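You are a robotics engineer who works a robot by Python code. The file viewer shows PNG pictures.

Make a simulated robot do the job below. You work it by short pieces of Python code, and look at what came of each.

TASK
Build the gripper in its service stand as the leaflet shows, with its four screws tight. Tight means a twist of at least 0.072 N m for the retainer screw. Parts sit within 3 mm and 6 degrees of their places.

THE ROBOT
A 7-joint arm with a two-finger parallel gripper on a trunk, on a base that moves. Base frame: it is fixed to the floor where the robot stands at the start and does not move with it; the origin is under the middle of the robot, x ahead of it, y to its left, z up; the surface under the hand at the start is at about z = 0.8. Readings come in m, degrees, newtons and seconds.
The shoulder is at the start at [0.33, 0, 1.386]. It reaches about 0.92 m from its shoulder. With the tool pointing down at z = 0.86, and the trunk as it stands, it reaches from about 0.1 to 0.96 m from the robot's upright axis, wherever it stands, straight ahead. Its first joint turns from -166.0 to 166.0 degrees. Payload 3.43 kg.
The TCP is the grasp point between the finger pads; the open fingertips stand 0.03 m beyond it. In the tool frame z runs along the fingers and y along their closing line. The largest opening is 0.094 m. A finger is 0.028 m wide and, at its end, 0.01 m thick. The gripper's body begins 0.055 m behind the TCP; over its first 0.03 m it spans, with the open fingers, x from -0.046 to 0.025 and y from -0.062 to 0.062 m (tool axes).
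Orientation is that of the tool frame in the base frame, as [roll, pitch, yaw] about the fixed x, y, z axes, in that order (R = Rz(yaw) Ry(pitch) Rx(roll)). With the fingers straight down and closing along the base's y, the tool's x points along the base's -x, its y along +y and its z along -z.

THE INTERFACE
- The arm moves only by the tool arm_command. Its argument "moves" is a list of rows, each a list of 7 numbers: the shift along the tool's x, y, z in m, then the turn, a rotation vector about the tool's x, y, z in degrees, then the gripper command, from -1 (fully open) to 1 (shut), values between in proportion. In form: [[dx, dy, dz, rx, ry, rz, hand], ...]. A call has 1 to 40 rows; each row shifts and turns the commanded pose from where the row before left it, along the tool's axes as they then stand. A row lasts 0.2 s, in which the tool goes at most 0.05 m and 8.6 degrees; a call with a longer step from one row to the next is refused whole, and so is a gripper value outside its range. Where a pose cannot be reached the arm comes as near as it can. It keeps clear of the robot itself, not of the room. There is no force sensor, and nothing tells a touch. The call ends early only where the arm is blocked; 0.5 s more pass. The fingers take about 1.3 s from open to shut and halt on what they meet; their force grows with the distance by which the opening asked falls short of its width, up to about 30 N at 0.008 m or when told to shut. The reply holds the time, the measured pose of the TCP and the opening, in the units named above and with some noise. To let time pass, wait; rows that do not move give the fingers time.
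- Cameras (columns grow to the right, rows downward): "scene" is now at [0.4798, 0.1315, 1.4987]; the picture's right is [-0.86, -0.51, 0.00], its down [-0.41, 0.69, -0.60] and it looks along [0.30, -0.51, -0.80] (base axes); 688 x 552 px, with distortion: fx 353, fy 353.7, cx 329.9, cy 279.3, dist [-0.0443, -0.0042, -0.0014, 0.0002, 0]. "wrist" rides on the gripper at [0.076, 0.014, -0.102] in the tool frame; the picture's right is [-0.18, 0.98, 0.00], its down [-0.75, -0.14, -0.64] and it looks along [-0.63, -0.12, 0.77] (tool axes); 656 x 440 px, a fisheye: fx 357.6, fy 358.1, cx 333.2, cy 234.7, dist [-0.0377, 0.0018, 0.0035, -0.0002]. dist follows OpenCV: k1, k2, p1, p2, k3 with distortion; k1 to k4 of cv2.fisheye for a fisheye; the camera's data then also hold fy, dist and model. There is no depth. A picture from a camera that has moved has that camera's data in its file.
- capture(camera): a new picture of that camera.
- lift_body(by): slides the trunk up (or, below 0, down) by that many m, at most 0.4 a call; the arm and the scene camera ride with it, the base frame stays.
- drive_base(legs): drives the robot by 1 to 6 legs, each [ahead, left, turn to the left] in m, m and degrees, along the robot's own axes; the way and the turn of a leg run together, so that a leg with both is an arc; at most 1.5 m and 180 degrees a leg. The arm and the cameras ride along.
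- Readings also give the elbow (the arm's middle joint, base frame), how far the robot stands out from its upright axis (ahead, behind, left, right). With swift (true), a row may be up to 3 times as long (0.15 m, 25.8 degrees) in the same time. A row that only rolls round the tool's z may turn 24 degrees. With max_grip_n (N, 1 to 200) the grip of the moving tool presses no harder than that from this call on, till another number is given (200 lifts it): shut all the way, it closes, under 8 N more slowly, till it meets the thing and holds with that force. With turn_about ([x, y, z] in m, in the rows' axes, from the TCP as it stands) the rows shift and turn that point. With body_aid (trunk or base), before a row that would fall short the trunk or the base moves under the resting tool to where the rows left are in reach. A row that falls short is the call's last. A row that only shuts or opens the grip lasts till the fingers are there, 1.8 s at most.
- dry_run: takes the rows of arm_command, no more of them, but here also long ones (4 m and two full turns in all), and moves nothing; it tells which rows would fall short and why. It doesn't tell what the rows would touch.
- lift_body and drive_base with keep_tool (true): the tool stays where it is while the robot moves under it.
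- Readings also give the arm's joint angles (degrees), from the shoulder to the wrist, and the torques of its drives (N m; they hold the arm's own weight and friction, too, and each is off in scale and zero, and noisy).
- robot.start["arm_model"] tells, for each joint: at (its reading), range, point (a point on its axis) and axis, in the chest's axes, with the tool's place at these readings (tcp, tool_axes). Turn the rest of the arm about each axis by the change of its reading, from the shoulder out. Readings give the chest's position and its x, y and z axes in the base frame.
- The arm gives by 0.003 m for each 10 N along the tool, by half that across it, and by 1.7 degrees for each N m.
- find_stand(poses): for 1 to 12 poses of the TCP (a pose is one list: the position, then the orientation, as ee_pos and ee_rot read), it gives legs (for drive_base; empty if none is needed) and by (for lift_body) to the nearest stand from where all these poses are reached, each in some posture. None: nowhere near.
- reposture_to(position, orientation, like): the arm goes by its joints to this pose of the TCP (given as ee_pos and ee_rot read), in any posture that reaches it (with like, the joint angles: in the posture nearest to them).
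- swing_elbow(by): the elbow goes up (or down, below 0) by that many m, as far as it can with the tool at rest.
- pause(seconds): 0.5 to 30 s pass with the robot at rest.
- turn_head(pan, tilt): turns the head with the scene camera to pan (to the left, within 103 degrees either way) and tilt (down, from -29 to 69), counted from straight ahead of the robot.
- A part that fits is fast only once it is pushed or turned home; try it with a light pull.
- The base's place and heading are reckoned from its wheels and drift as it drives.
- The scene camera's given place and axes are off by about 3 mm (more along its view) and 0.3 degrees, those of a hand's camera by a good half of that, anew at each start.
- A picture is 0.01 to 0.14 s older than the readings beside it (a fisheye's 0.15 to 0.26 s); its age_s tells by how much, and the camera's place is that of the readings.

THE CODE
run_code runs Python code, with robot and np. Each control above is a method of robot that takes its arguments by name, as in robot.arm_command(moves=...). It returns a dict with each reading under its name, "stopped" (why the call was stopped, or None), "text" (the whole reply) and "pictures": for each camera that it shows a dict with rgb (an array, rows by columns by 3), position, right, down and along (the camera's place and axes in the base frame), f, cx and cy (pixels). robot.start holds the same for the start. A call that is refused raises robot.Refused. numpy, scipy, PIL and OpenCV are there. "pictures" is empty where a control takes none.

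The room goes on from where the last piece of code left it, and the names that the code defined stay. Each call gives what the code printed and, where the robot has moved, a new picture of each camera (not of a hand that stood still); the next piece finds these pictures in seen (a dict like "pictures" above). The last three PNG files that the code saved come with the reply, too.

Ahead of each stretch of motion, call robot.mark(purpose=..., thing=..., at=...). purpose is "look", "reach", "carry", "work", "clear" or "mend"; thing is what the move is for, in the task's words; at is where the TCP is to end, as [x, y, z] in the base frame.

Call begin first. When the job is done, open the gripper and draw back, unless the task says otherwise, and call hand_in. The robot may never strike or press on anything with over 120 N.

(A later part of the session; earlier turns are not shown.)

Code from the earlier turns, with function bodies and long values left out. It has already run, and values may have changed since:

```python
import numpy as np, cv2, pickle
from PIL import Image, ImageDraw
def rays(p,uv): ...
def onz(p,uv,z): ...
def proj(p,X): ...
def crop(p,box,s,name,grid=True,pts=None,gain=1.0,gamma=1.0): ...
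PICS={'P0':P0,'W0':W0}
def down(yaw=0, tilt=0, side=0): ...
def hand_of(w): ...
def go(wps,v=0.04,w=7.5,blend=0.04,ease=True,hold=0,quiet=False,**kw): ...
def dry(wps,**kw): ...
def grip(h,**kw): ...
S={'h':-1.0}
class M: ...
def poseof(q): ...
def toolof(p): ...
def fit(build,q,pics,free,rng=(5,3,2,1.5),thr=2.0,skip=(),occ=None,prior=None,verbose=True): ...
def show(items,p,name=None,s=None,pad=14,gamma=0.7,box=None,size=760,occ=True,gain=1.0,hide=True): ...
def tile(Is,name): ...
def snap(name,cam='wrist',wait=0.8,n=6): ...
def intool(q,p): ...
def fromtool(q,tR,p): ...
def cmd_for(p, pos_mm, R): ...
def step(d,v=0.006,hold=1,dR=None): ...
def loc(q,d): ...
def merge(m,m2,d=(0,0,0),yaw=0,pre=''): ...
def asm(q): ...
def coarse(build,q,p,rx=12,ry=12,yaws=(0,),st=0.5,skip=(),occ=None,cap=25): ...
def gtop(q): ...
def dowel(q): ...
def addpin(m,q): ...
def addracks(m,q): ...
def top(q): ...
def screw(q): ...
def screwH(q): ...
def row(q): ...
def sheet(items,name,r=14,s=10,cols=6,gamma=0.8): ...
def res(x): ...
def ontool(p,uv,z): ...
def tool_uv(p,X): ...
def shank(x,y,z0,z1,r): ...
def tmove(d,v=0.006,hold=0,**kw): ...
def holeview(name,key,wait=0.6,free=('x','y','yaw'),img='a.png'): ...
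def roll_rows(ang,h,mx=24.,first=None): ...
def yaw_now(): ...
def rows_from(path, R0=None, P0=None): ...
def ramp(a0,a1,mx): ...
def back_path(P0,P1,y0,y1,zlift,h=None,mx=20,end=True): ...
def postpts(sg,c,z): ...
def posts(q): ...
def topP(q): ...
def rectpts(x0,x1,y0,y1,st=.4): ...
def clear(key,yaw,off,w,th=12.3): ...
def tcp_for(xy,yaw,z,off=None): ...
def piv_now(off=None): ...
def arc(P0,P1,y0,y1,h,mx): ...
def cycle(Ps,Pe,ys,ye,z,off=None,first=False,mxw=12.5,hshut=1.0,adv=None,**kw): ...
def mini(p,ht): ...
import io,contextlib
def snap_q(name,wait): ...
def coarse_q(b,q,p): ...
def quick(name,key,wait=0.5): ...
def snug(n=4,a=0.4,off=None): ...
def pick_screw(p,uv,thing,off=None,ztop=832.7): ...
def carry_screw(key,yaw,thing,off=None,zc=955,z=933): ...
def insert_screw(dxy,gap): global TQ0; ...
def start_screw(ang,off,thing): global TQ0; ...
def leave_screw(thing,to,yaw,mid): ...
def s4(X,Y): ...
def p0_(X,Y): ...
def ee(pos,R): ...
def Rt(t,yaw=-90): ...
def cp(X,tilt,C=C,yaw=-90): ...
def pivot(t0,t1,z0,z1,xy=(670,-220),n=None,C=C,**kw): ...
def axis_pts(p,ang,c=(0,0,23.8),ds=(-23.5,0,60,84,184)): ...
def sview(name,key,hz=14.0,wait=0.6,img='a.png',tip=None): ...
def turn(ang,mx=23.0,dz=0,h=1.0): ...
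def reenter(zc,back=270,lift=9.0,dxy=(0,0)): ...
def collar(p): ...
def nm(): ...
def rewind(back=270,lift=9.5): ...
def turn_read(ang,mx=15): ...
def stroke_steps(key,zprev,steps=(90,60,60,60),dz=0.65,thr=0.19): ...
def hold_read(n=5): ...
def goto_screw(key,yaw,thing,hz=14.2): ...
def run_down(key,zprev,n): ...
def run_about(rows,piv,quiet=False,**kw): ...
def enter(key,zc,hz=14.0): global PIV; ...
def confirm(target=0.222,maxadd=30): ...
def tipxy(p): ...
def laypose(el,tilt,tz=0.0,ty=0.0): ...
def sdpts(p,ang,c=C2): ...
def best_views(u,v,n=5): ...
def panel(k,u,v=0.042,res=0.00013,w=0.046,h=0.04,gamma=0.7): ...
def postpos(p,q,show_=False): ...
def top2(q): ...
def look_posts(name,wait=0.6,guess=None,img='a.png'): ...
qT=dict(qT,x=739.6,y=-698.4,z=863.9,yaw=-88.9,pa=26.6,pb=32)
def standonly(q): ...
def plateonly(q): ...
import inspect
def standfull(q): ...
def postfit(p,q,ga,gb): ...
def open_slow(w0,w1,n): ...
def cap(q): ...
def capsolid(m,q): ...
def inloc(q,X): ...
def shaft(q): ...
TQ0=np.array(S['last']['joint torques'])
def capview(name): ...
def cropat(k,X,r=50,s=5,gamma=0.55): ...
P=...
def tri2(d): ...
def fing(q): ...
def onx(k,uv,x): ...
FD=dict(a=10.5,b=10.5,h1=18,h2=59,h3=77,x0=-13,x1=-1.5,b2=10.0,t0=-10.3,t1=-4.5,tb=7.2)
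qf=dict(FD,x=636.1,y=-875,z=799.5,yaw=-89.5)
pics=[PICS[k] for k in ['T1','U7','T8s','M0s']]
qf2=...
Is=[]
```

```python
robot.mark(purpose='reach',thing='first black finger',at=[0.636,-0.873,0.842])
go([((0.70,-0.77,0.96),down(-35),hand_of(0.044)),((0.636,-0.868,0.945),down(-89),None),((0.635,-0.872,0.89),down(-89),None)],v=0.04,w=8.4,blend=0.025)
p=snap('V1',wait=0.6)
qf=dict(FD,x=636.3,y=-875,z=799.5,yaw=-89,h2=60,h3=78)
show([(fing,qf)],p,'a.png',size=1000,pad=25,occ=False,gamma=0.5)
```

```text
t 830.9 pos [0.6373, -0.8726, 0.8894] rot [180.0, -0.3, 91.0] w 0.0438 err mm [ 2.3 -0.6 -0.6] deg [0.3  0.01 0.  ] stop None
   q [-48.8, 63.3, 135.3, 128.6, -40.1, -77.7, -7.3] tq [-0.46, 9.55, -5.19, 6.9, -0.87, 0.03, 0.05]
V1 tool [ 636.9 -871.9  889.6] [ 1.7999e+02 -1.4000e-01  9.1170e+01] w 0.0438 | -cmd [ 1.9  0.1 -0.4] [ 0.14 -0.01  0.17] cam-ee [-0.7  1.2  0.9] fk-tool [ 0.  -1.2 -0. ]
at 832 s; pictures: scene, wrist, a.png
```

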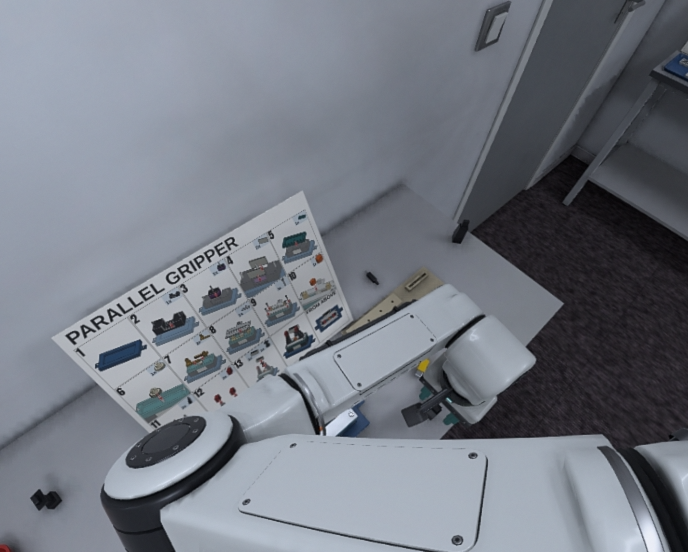

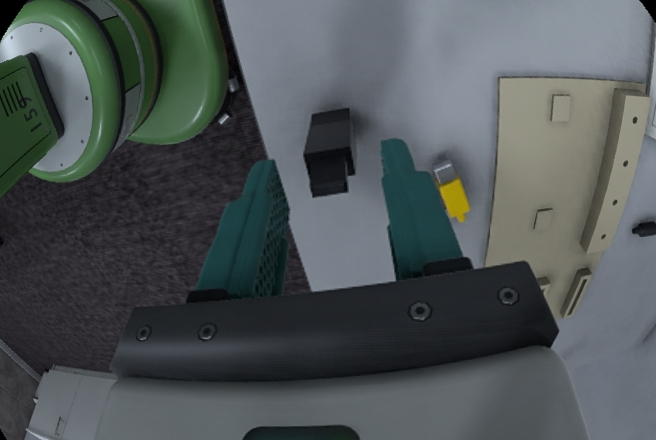

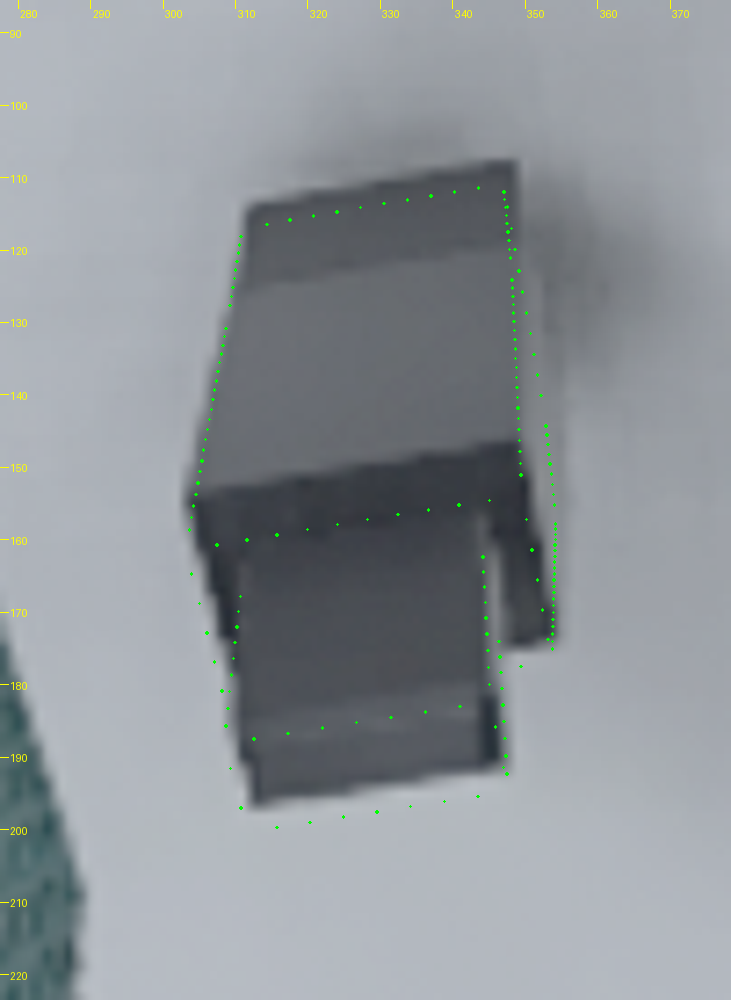

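```python
from scipy.optimize import least_squares
from scipy.spatial.transform import Rotation as Rot
# model corners: s=+1 -> local +y (world +x when yaw=-90)
def fpt(q,n,s):
    a,b=q['a'],q['b']
    return {'base':(-a,s*b,0),'h1':(-a,s*b,q['h1']),'fo':(q['x0'],s*q['b2'],q['h2']),'fi':(q['x1'],s*q['b2'],q['h2']),'tbo':(q['t0'],s*q['tb'],q['h2']),'tto':(q['t0'],s*q['tb'],q['h3']),'tti':(q['t1'],s*q['tb'],q['h3']),'h1o':(a,s*b,q['h1'])}[n]
obs=[]
for n,d in P.items():
    for k,uv in d.items(): obs.append((k,n.rstrip('2'),-1 if n.endswith('2') else 1,uv))
obs+=[('U7','fi',-1,(37,51.5)),('U7','tti',-1,(23.5,60.5)),('U7','tbo',-1,(45.5,48.5)),('T5','fi',-1,(12.5,64.5)),('T1','h1o',1,(121,34))]
for n,l,r in(('base',(311.3,113.5),(349,107.3)),('h1',(310,125.5),(348.8,119)),('fo',(303.2,153.7),(349.3,146)),('tbo',(309.5,161.5),(344.5,155.5)),('tto',(310.3,185),(343.5,180)),('tti',(312.3,196.7),(346.8,191.7))):
    obs+=[('V1',n,-1,l),('V1',n,1,r)]
obs+=[('V1','fi',1,(354.5,174.3))]
ks=sorted(set(o[0] for o in obs));names=['x','y','yaw','b','h1','h2','h3','x0','x1','b2','t0','t1','tb']
def res(v):
    q=dict(qf);q.update(zip(names,v));q['a']=q['b'];out=[]
    for k,n,s,uv in obs:
        i=len(names)+6*ks.index(k);pp=PICS[k];X=loc(q,fpt(q,n,s));o=np.array(pp['position'])*1000
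        X=o+Rot.from_rotvec(np.radians(v[i+3:i+6])).apply(X+v[i:i+3]-o)
        out+=list((np.ravel(proj(pp,X/1000))-uv)/(0.5 if k=='V1' else 0.9))
    for j in range(len(ks)): i=len(names)+6*j;out+=list(v[i:i+3]/0.8)+list(v[i+3:i+6]/0.25)
    return np.array(out)
s_=least_squares(res,np.r_[[qf[n] for n in names],np.zeros(6*len(ks))],loss='soft_l1');C=np.sqrt(np.diag(np.linalg.inv(s_.jac.T@s_.jac)))
print({n:(round(v,1),round(c,1)) for n,v,c in zip(names,s_.x,C)},np.abs(res(s_.x)).mean());print(ks,s_.x[len(names):].reshape(-1,6).round(2))
qf.update(zip(names,s_.x));qf['a']=qf['b']
qf1=fit(fing,qf,[p],['x','y','z','yaw'],rng=(3,2,1.5))
show([(fing,qf1)],p,'a.png',size=1000,pad=25,occ=False,gamma=0.5)
```

```text
{'x': (np.float64(636.6), np.float64(0.6)), 'y': (np.float64(-874.5), np.float64(1.1)), 'yaw': (np.float64(-89.1), np.float64(0.5)), 'b': (np.float64(10.5), np.float64(0.2)), 'h1': (np.float64(18.7), np.float64(0.6)), 'h2': (np.float64(61.6), np.float64(1.0)), 'h3': (np.float64(80.4), np.float64(0.9)), 'x0': (np.float64(-15.4), np.float64(0.7)), 'x1': (np.float64(-1.7), np.float64(0.8)), 'b2': (np.float64(9.7), np.float64(0.1)), 't0': (np.float64(-11.0), np.float64(0.7)), 't1': (np.float64(-5.6), np.float64(0.8)), 'tb': (np.float64(6.7), np.float64(0.1))} 0.5023463670026543
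['T1', 'T5', 'U7', 'V1'] [[ 0.11 -0.64  0.25 -0.13  0.01  0.06]
 [-0.06  0.07 -0.15  0.08  0.06 -0.02]
 [-0.07 -0.2  -0.03 -0.1   0.05 -0.02]
 [ 0.02  1.01  0.12  0.17 -0.17 -0.04]]
x=637.61(0.08) y=-871.35(0.26) z=802.60(0.49) yaw=-88.15(0.36) | n,mad [(172, 0.25)]
at 832 s; pictures: a.png
```

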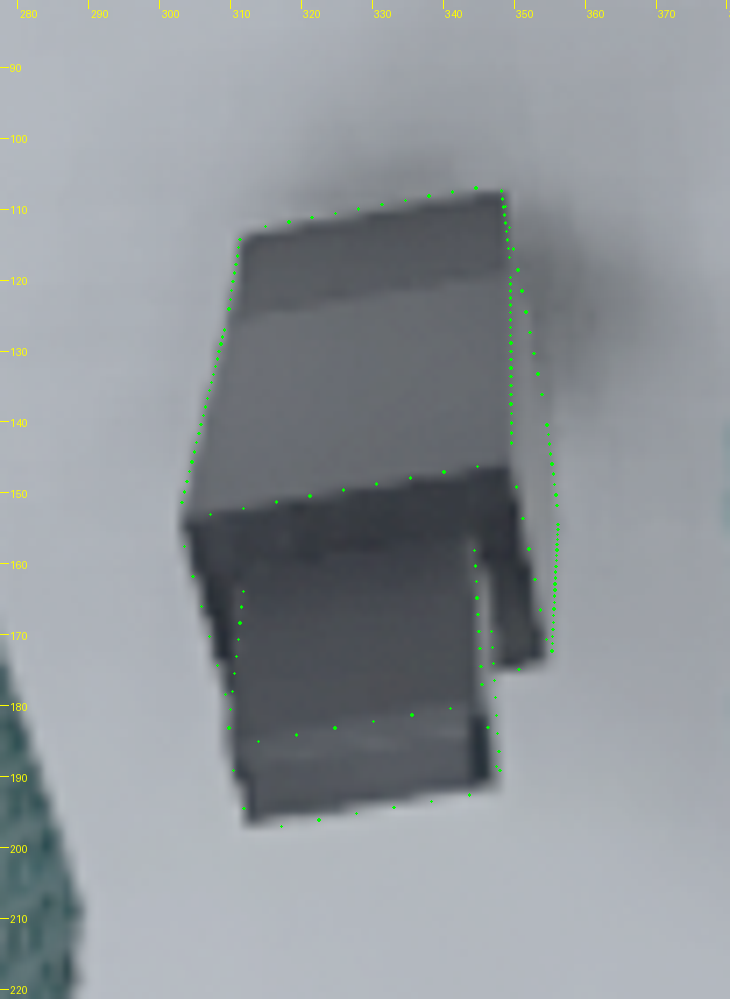

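```python
def fing(q):
    m=M();a,b,h1,h2,h3=q['a'],q['b'],q['h1'],q['h2'],q['h3'];x0,x1,b2,t0,t1,tb=q['x0'],q['x1'],q['b2'],q['t0'],q['t1'],q['tb']
    m.rect(-a,a,-b,b,0,tag='bot');m.rect(x0,x1,-b2,b2,h2,tag='ft');m.rect(t0+.4,t1-.4,-tb+.4,tb-.4,h3,tag='tt')
    m.seg((-a,-b,h1),(-a,b,h1),tag='k')
    for s in(-1,1):
        for xa,xb,xt in((-a,x0,t0),(a,x1,t1)):
            m.seg((xa,s*b,0),(xa,s*b,h1),tag='v' if xa<0 else 'vo');m.seg((xa,s*b,h1),(xb,s*b2,h2),tag='sl' if xa<0 else 'slo');m.seg((xt,s*tb,h2),(xt,s*tb,h3-.6),tag='tv')
    m.solid(-a,a,-b,b,0,h1);n=12
    for i in range(n):
        f0,f1=i/n,(i+1)/n
        m.solid(max(-a+(x0+a)*f0,-a+(x0+a)*f1),min(a+(x1-a)*f0,a+(x1-a)*f1),-min(b,b+(b2-b)*f1),min(b,b+(b2-b)*f1),h1+(h2-h1)*f0,h1+(h2-h1)*f1)
    m.solid(t0,t1,-tb,tb,h2,h3-.6)
    return m
FD=dict(a=10.8,b=10.8,h1=18.5,h2=62,h3=80,x0=-16,x1=-2,b2=9.9,t0=-12,t1=-6,tb=6.9)
qf1=fit(fing,dict(FD,x=637.6,y=-873.3,z=799.5,yaw=-88.5),[p],['x','y','z','yaw'],rng=(3,2,1.5),skip=('slo','vo'))
qf1=fit(fing,dict(qf1,z=799.5),[p],['x','y','yaw','b','b2','tb','h1','h2','h3'],rng=(3,2,1.5),skip=('slo','vo'))
show([(fing,qf1)],p,'a.png',size=1000,pad=25,occ=False,gamma=0.5)
```

```text
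x=637.43(0.18) y=-872.86(0.32) z=800.74(0.76) yaw=-87.96(0.67) | n,mad [(154, 0.26)]
x=637.21(0.12) y=-873.14(0.14) yaw=-88.76(0.53) b=10.74(0.09) b2=9.88(0.08) tb=6.91(0.10) h1=19.22(0.56) h2=62.37(0.37) h3=81.56(0.32) | n,mad [(156, 0.18)]
at 832 s; pictures: a.png
```

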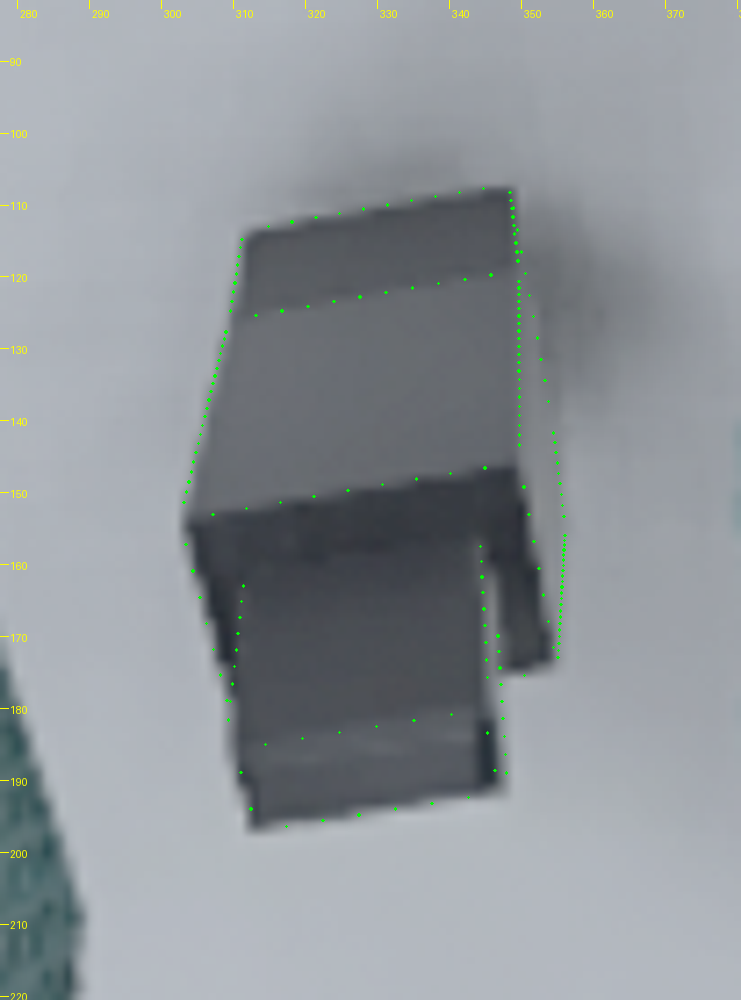

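```python
FD=dict(a=10.8,b=10.8,h1=19,h2=62.3,h3=81.3,x0=-16,x1=-2,b2=9.9,t0=-12,t1=-6,tb=6.9)
qf1.update(FD)
def pick_finger(p,qf1,thing,name):
    global TQ0
    X=loc(qf1,[-2,0,39.5]);pg,Rc=cmd_for(p,X,down(qf1['yaw']))
    robot.mark(purpose='reach',thing=thing,at=pg.tolist())
    go([(pg+[0,0,0.025],Rc,hand_of(0.036)),(pg,Rc,hand_of(0.031))],v=0.022,blend=0.012,quiet=True)
    r=grip(1.0);p=snap(name,wait=0.5)
    qh=fit(fing,qf1,[p],['x','y','yaw'],rng=(4,3,2,1.5),skip=('slo','vo'))
    t,R=toolof(p);tt,Rf=poseof(qh);print('in tool',(R.T@(tt-t*1000)).round(2),'yaw rel',qh['yaw']-np.degrees(np.arctan2(-R[1,0],-R[0,0])))
    show([(fing,qh)],p,'a.png',size=1000,pad=25,occ=False,gamma=0.5);return p,qh
p,qh=pick_finger(p,qf1,'first black finger','V2')
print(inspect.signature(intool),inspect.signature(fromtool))
```

```text
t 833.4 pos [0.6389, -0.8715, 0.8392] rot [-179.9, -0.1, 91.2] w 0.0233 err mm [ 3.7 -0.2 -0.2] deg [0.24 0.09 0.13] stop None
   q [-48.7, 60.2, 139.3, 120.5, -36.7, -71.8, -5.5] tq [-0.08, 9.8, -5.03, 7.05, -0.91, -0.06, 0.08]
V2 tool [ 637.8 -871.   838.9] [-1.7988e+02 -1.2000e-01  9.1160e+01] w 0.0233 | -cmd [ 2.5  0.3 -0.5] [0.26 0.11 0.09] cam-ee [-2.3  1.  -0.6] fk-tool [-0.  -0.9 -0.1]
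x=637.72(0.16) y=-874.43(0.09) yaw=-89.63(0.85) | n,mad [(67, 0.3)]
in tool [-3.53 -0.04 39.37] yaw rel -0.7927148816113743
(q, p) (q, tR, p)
at 834 s; pictures: scene, wrist, a.png
```

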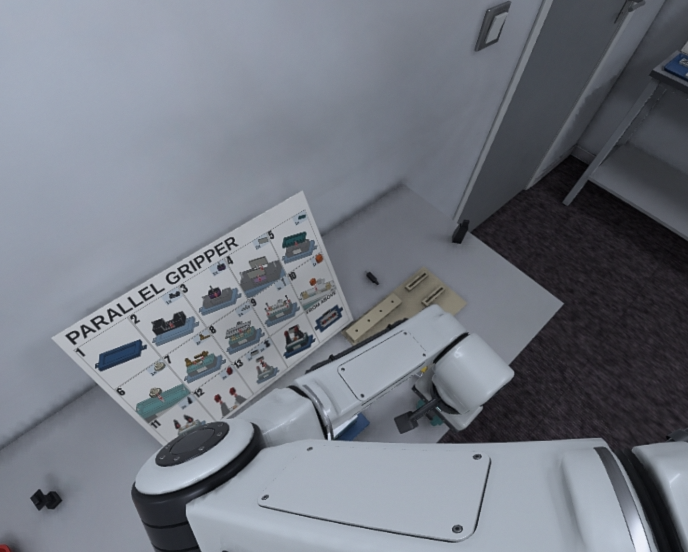

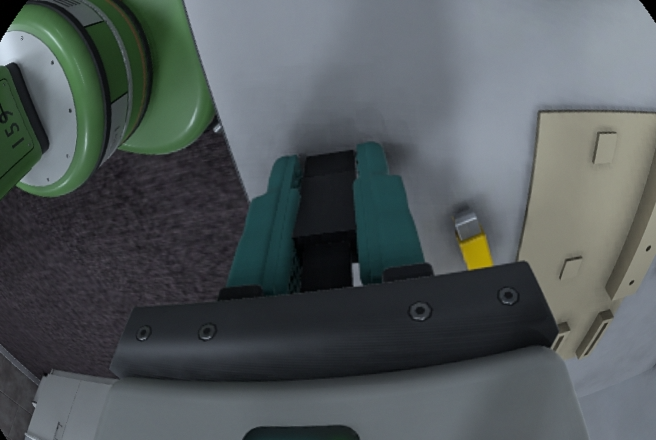

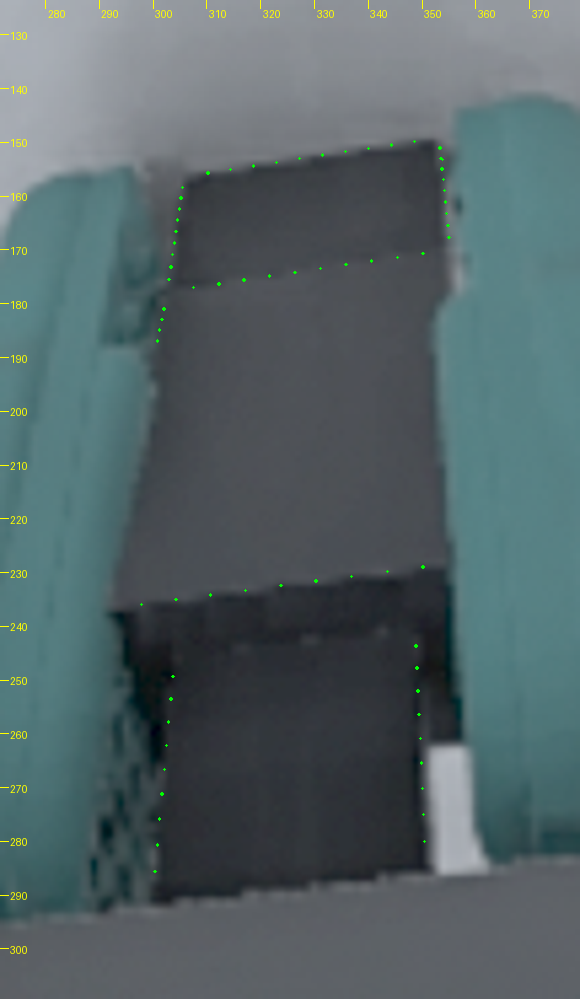

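```python
HF=intool(qh,p);print(HF)
qT.update(x=739.2,y=-691.6,z=863.2,yaw=-89.4,pa=40.2,pb=40.3)
def carry_finger(qh,p,sg,thing,via):
    X=loc(qT,[sg*40.2,-0.4,25.5]);yw=qT['yaw']+(0 if sg>0 else 180)
    t,R=toolof(p);tt,Rf=poseof(qh);off=R.T@(tt-t*1000);Rt=down(yw)
    pt=(X-Rt@off)/1000+np.array([-0.002,0.0,0.0008])
    robot.mark(purpose='carry',thing=thing,at=(pt-[0,0,0.019]).tolist())
    go(via+[(pt+[0,0,0.018],Rt),(pt,Rt)],v=0.035,w=8.4,blend=0.025);return off
p0=S['p'].copy()
off=carry_finger(qh,p,1,'first black finger',[(p0+[0,0,0.05],None),((0.665,-0.83,0.945),down(-89.4))])
p=snap('V3',wait=0.6)
Image.fromarray(p['rgb']).resize((1312,880),Image.LANCZOS).save('a.png')
```

```text
(array([-3.52906416, -0.04110758, 39.37347584]), array([[-0.99990221, -0.01383501,  0.00203785],
       [-0.01383917,  0.99990215, -0.00204058],
       [-0.00200942, -0.00206858, -0.99999584]]))
t 836.2 pos [0.7404, -0.7286, 0.9284] rot [-179.9, -0.1, 90.7] w 0.0233 err mm [ 3.2 -0.3 -0.5] deg [0.1 0.1 0.1] stop None
   q [-67.3, 81.8, 130.6, 120.6, -59.1, -61.3, 25.6] tq [-0.14, 15.03, -7.07, 5.02, -0.86, -0.06, 0.04]
V3 tool [ 740.1 -727.4  928.6] [-1.7991e+02 -1.5000e-01  9.0650e+01] w 0.0233 | -cmd [ 2.9  0.9 -0.2] [0.15 0.09 0.05] cam-ee [-0.2  2.8 -0.1] fk-tool [ 0.1 -3.   0.9]
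at 837 s; pictures: scene, wrist, a.png
```

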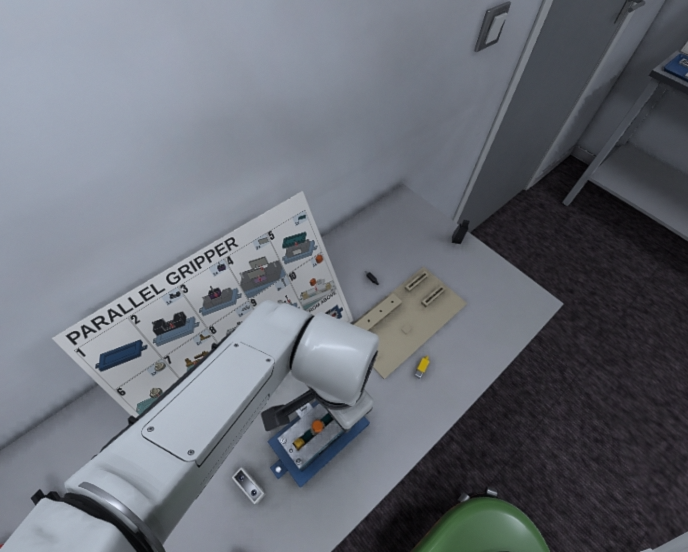

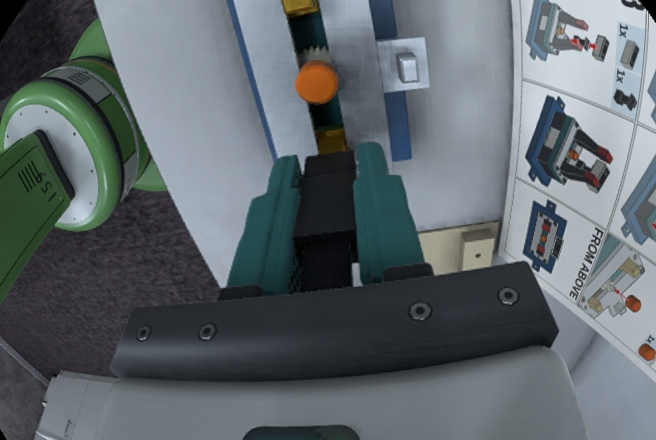

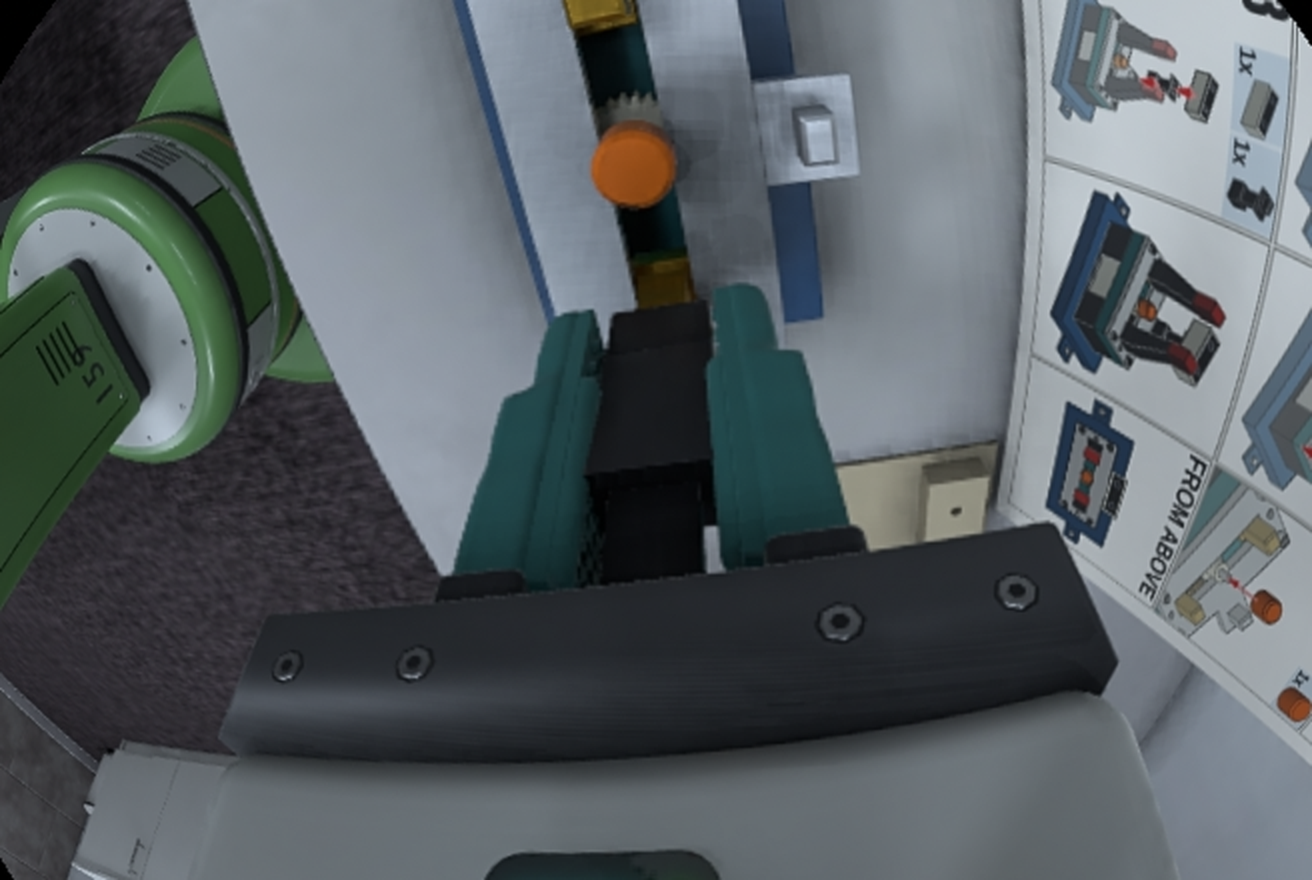

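```python
def asm(q):
    m=top2(q)
    merge(m,cap(dict(R=8.85,H=12.85,ch=1.42)),(-0.55,0.4,9.3),pre='cap')
    for k,sg in(('fa',-1),('fb',1)):
        if q.get(k): 
            f=fing(FD);f.e=[e for e in f.e if e[4] in q.get('ftags',())];merge(m,f,(sg*q[k],q.get(k+'y',-0.4),q.get('fz',6.5)),yaw=0 if sg>0 else 180,pre=k)
    return m
def heldfit(p,HF,free=('x','y')):
    qh=fromtool(dict(qf1),HF,p)
    return fit(fing,qh,[p],list(free),rng=(3,2,1.5),skip=('slo','vo'))
def asmfit(p,g=None,rx=5,ry=5):
    g=dict(qT,**(g or {}))
    with contextlib.redirect_stdout(io.StringIO()): q=coarse(asm,g,p,rx,ry,yaws=(-.6,0,.6),skip=('h',))
    return fit(asm,q,[p],['x','y','z','yaw'],rng=(2.5,2,1.5),skip=('h',))
q=asmfit(p);qh=heldfit(p,HF);print(qh)
print('finger in local',inloc(q,[qh['x'],qh['y'],qh['z']]).round(2),qh['yaw']-q['yaw'])
qP=dict(q,ya=-0.1,yb=-0.55,ps=6,ph=21.85,ch=.6)
show([(asm,q),(fing,qh),(posts,qP)],p,'a.png',size=1300,box=(220,0,450,250),occ=False,gamma=0.6)
```

```text
x=739.61(0.04) y=-689.47(0.10) z=862.80(0.24) yaw=-89.42(0.09) | n,mad [(227, 0.3)]
x=740.06(0.08) y=-730.81(0.10) | n,mad [(68, 0.29)]
{'a': 10.8, 'b': 10.8, 'h1': 19, 'h2': 62.3, 'h3': 81.3, 'x0': -16, 'x1': -2, 'b2': 9.9, 't0': -12, 't1': -6, 'tb': 6.9, 'x': 740.0553777010321, 'y': -730.8113141958794, 'z': np.float64(889.2492910941085), 'yaw': np.float64(-90.14161183210784), 'rx': np.float64(0.030748257976168387), 'ry': np.float64(0.030712334507143453)}
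finger in local [4.134e+01 2.000e-02 2.645e+01] -0.7220278902640445
at 837 s; pictures: a.png
```

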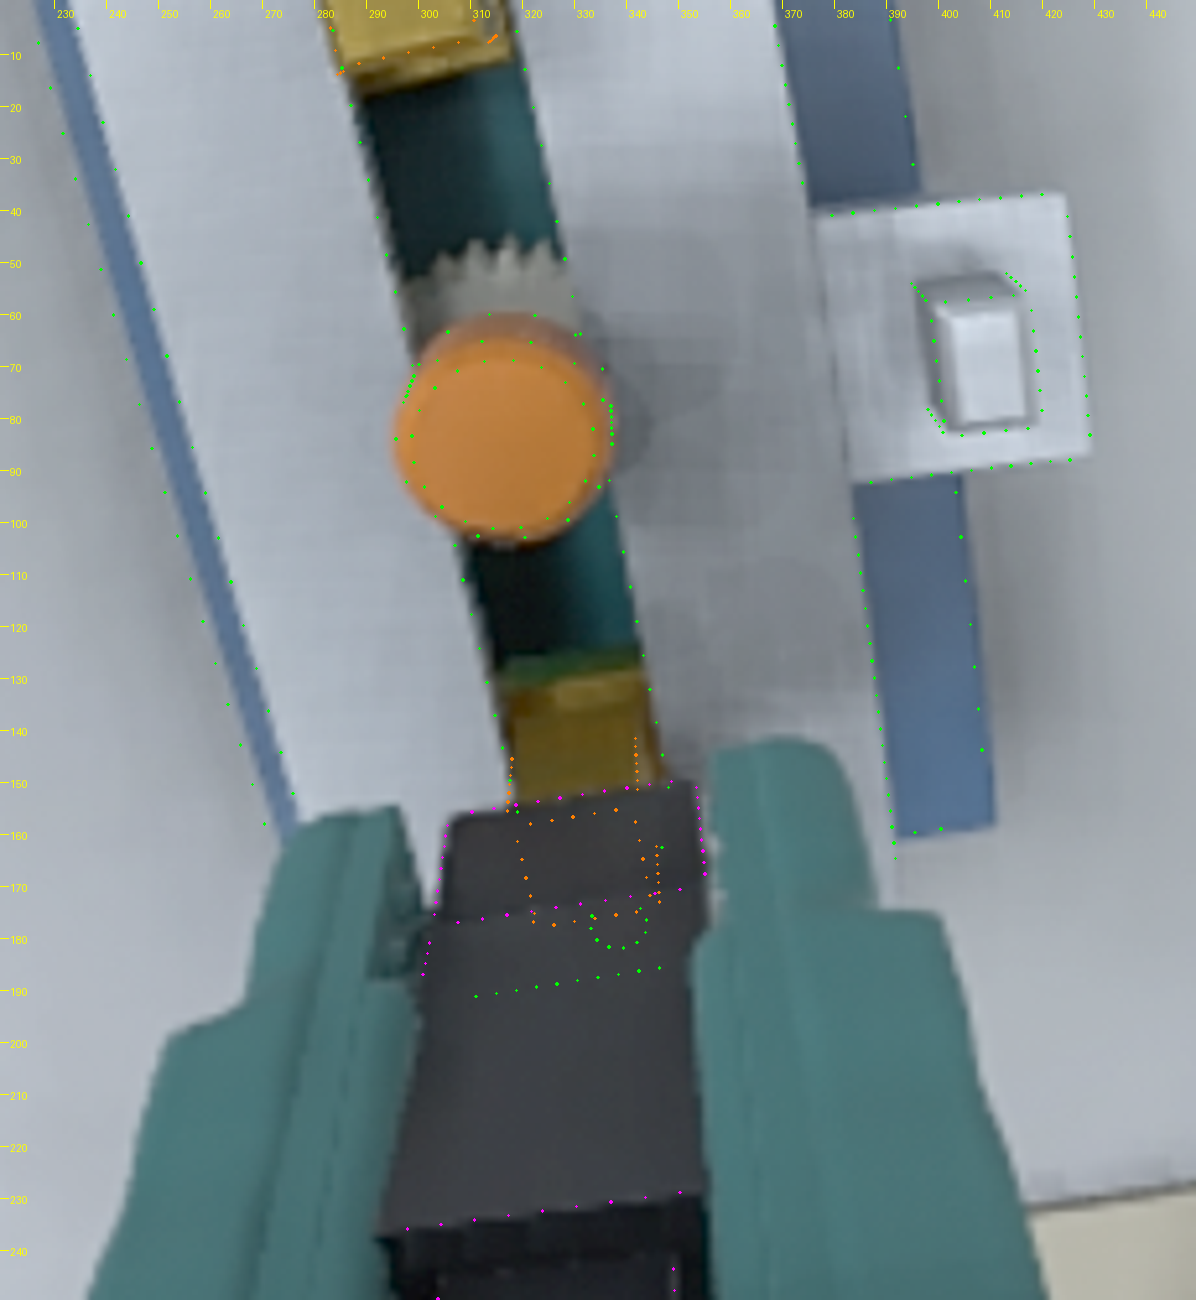

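```python
robot.mark(purpose='work',thing='first black finger',at=(S['p']-[0,0,0.02]).tolist())
step([-0.2,1.1,-2.4],v=0.005,hold=0)
TQ0=np.array(S['last']['joint torques'])
def descend(ds,lim=6,v=0.006):
    for d in ds:
        F,e=step([0,0,-d],v=v,hold=1)
        if F[2]>lim: return True
    return False
descend((4.5,3,5))
def fview(name,HF,g=None,box=(220,0,450,250)):
    p=snap_q(name,0.5);q=asmfit(p,g,3,3);qh=heldfit(p,HF)
    print('finger in local',inloc(q,[qh['x'],qh['y'],qh['z']]).round(2),qh['yaw']-q['yaw'],'w',p['width'])
    show([(asm,q),(fing,qh)],p,'a.png',size=1000,box=box,occ=False,gamma=0.6);return p,q,qh
p,q,qh=fview('V4',HF,dict(y=-690))
```

```text
cmd [ 737.  -727.2  926.5] ee-cmd [ 3.1 -0.9 -1.7] w 0.0233 F [-2.5 -4.9  1.3] M [ 1.14 -0.54  0.07]
cmd [ 737.  -727.2  922. ] ee-cmd [ 3.1 -0.2 -0.6] w 0.0233 F [-0.4  1.3  0.4] M [-0.36 -0.07 -0.03]
cmd [ 737.  -727.2  919. ] ee-cmd [ 3.8 -0.9  0.1] w 0.0233 F [-0.   1.1 -0.3] M [-0.36  0.05 -0.03]
cmd [ 737.  -727.2  914. ] ee-cmd [ 4.2 -0.1 -0.7] w 0.0233 F [-1.4  1.1  0.2] M [-0.2  -0.26  0.01]
x=739.38(0.04) y=-689.95(0.11) z=862.51(0.24) yaw=-89.30(0.10) | n,mad [(199, 0.32)]
x=739.63(0.07) y=-729.79(0.09) | n,mad [(67, 0.28)]
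finger in local [39.84 -0.23 11.35] -0.7487272323820946 w 0.0233
at 840 s; pictures: scene, wrist, a.png
```

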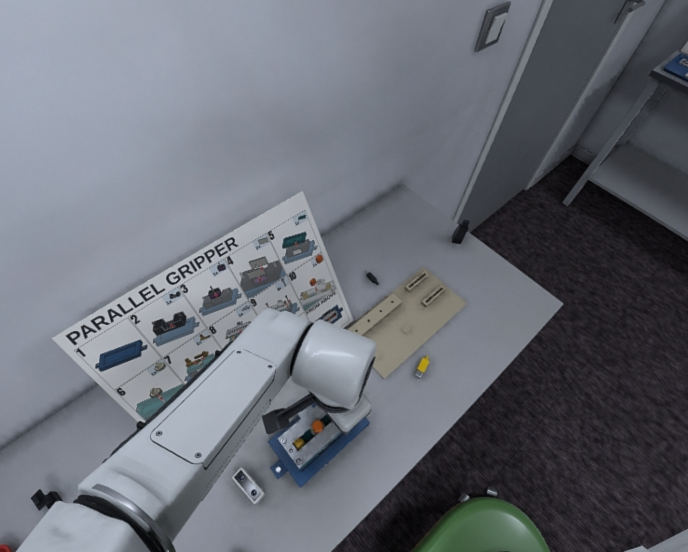

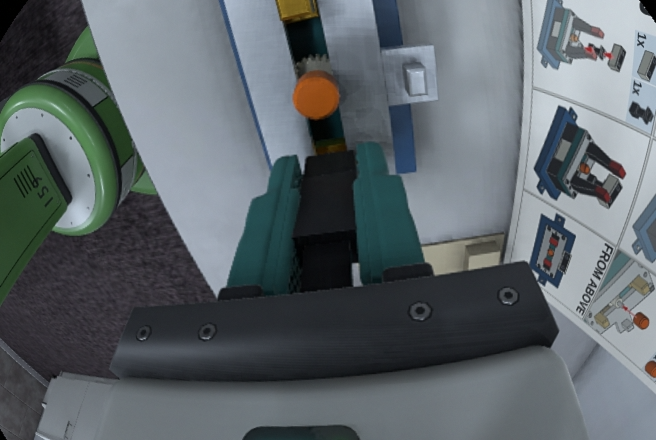

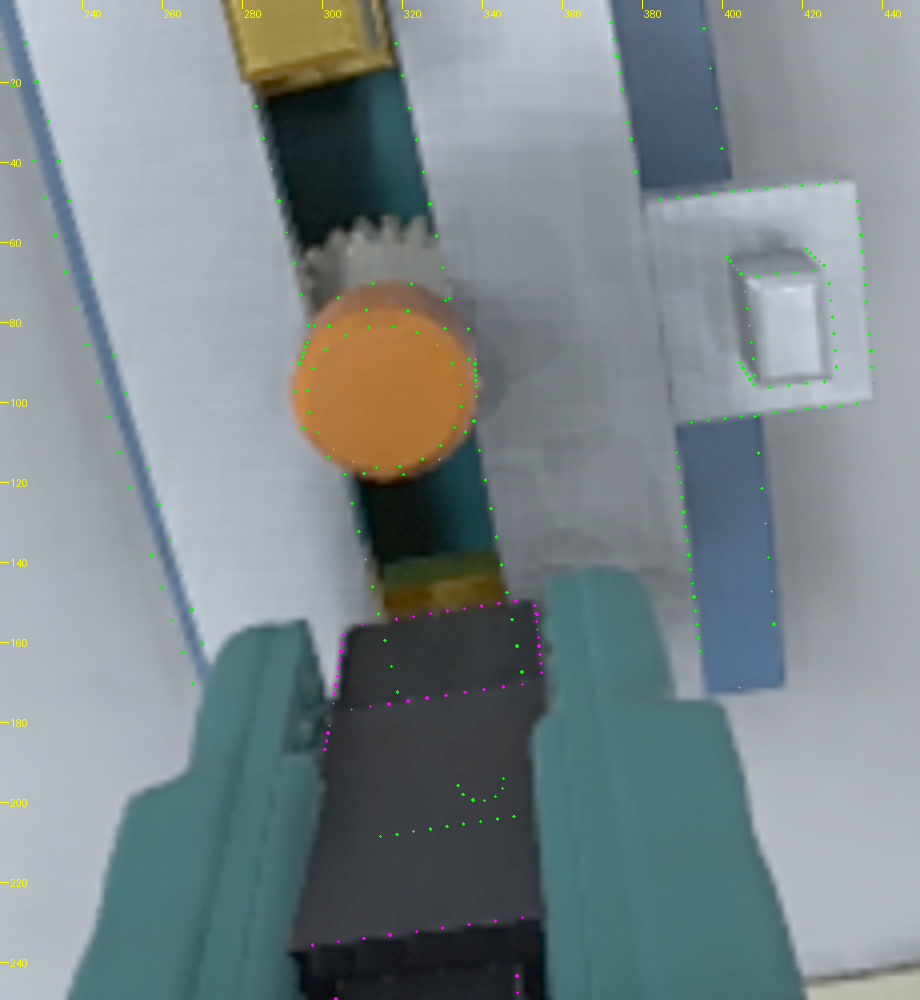

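```python
def press_home(first,Fmax=16,maxd=14,pull=True):
    F,e=step([0,0,-first],v=0.006,hold=1);tot=first
    while F[2]<Fmax and e[2]<7.5 and tot<maxd:
        d=2.5 if F[2]<Fmax-6 else 1.5
        F,e=step([0,0,-d],v=0.006,hold=1);tot+=d
    return F,e
F,e=press_home(4.5)
p,q,qh=fview('V5',HF,dict(y=-690))
```

```text
cmd [ 737.  -727.2  909.5] ee-cmd [ 3.3 -0.  -1.9] w 0.0233 F [ 2.2 -1.3 -2.4] M [ 0.25  0.56 -0.02]
cmd [ 737.  -727.2  907. ] ee-cmd [ 3.2 -0.1  0.6] w 0.0233 F [-0.9  2.4  7.5] M [-0.66  0.07 -0.06]
cmd [ 737.  -727.2  904.5] ee-cmd [ 3.1 -0.1  3.1] w 0.0233 F [-0.1  2.  11.4] M [ 0.03 -0.1   0.05]
cmd [ 737.  -727.2  903. ] ee-cmd [ 3.2 -0.1  4.6] w 0.0233 F [-0.7  0.8 14.1] M [0.07 0.1  0.03]
cmd [ 737.  -727.2  901.5] ee-cmd [ 3.2 -0.2  6.1] w 0.0233 F [-1.4  1.3 20.2] M [-0.03 -0.11  0.05]
x=739.44(0.04) y=-690.15(0.11) z=862.22(0.25) yaw=-89.32(0.10) | n,mad [(204, 0.31)]
x=739.46(0.07) y=-729.87(0.08) | n,mad [(66, 0.22)]
finger in local [39.71 -0.44  6.58] -0.7507672699026955 w 0.0233
at 843 s; pictures: scene, wrist, a.png
```

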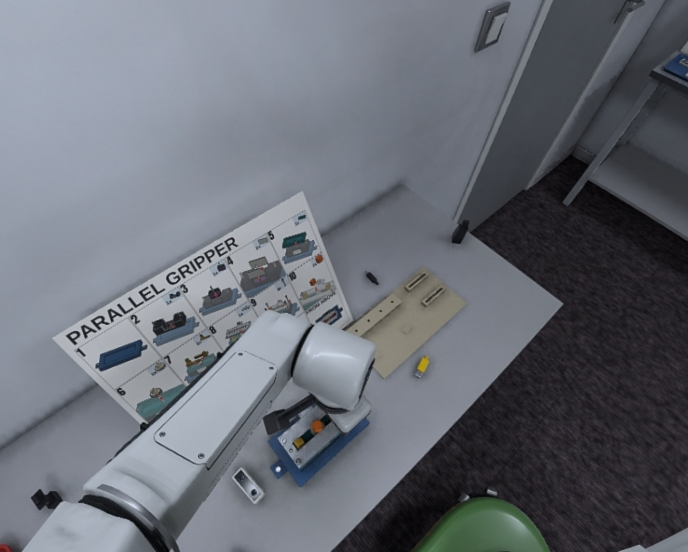

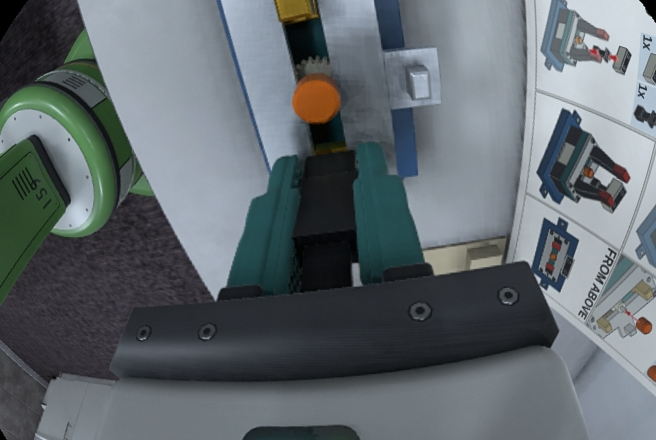

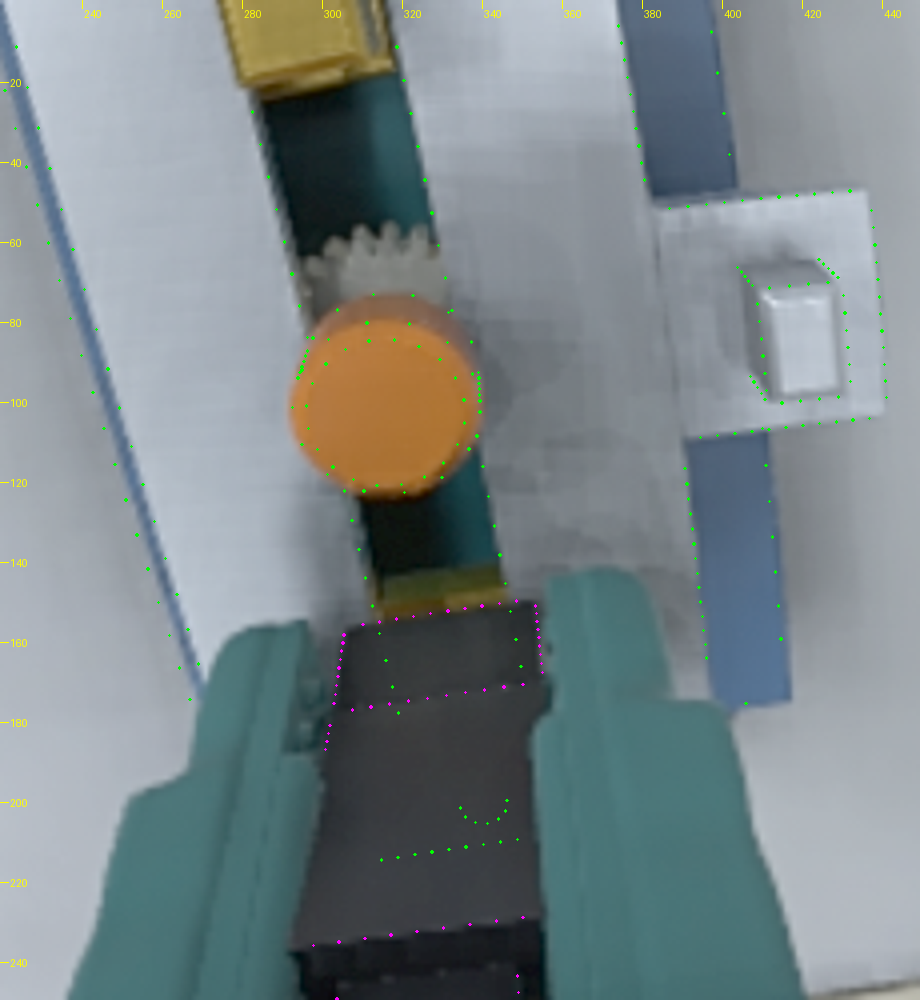

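```python
def pull_test(e):
    z0=e[2]+0.6   # to the unloaded level
    F,e=step([0,0,z0+2.2],v=0.008,hold=1)
    return F,e
F,e=pull_test(e)
ok=e[2]<-1.9
print('fast',ok)
if ok:
    robot.mark(purpose='clear',thing='first black finger',at=(S['p']+[0,-0.05,0.05]).tolist())
    go([(S['p']+[0,0,-0.002],None)],v=0.005,quiet=True)
    grip(hand_of(0.044))
    p0=S['p'].copy()
    go([(p0+[0,-0.002,0.03],None)],v=0.02,quiet=True)
    p=snap_q('V6',0.5);q=asmfit(p,dict(y=-690),3,3)
    X=loc(q,[39.8,-0.4,6.5]);qh=fit(fing,dict(qf1,x=X[0],y=X[1],z=X[2],yaw=q['yaw']),[p],['x','y','yaw','rx','ry'],rng=(3,2,1.5),skip=('slo','vo')) if 0 else fit(fing,dict(qf1,x=X[0],y=X[1],z=X[2],yaw=q['yaw'],rx=0,ry=0),[p],['x','y','yaw','rx','ry'],rng=(3,2,1.5),skip=('slo','vo'))
    print(inloc(q,[qh['x'],qh['y'],qh['z']]).round(2))
    show([(asm,q),(fing,qh)],p,'a.png',size=1000,box=(220,0,450,250),occ=False,gamma=0.6)
```

```text
cmd [ 737.  -727.2  910.4] ee-cmd [ 3.1  0.5 -1.2] w 0.0233 F [ 0.6  2.7 -2.5] M [-0.55 -0.05 -0.05]
fast False
at 844 s; pictures: scene, wrist
```

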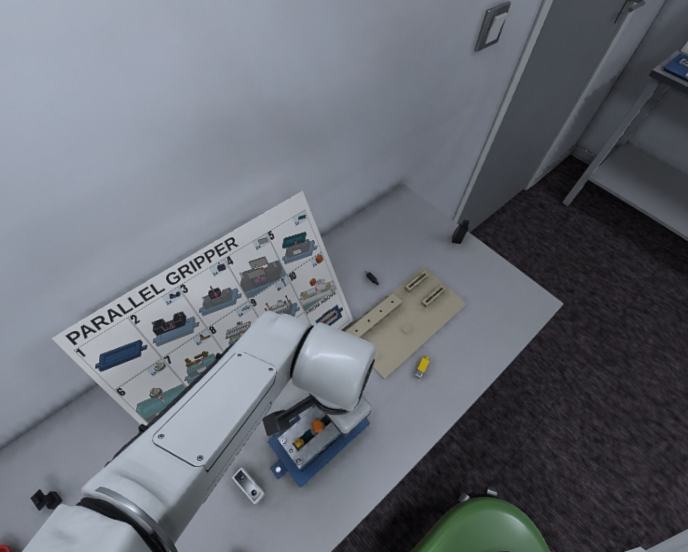

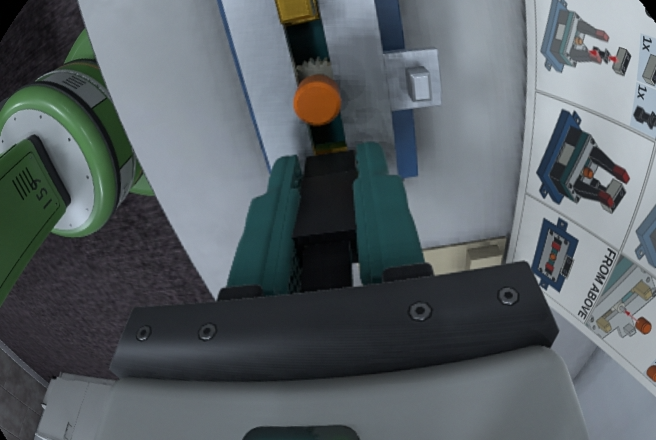

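```python
p,q,qh=fview('V6',HF,dict(y=-690))
q5=fit(asm,dict(q,rx=0,ry=0),[p],['x','y','z','yaw','rx','ry'],rng=(2,1.5),skip=('h',))
q4=fit(asm,dict(q,rx=0,ry=0),[PICS['V5']],['x','y','z','yaw','rx','ry'],rng=(2,1.5),skip=('h',))
Is=[]
for k in ('V5','V6'):
    crop(PICS[k],(290,100,370,170),9,'t.png',gamma=0.6);Is.append(Image.open('t.png').copy())
tile(Is,'b.png')
```

```text
x=739.18(0.05) y=-690.49(0.11) z=863.02(0.25) yaw=-89.64(0.10) | n,mad [(196, 0.34)]
x=738.92(0.08) y=-729.59(0.09) | n,mad [(66, 0.29)]
finger in local [39.1  -0.5   6.88] -0.4817868133251437 w 0.0233
x=739.28(0.05) y=-690.19(0.14) z=863.01(0.24) yaw=-89.59(0.10) rx=0.92(0.09) ry=0.95(0.37) | n,mad [(208, 0.31)]
x=739.54(0.04) y=-689.98(0.15) z=862.46(0.24) yaw=-89.24(0.10) rx=0.76(0.09) ry=0.30(0.41) | n,mad [(210, 0.31)]
at 844 s; pictures: scene, wrist, a.png, t.png, b.png
```

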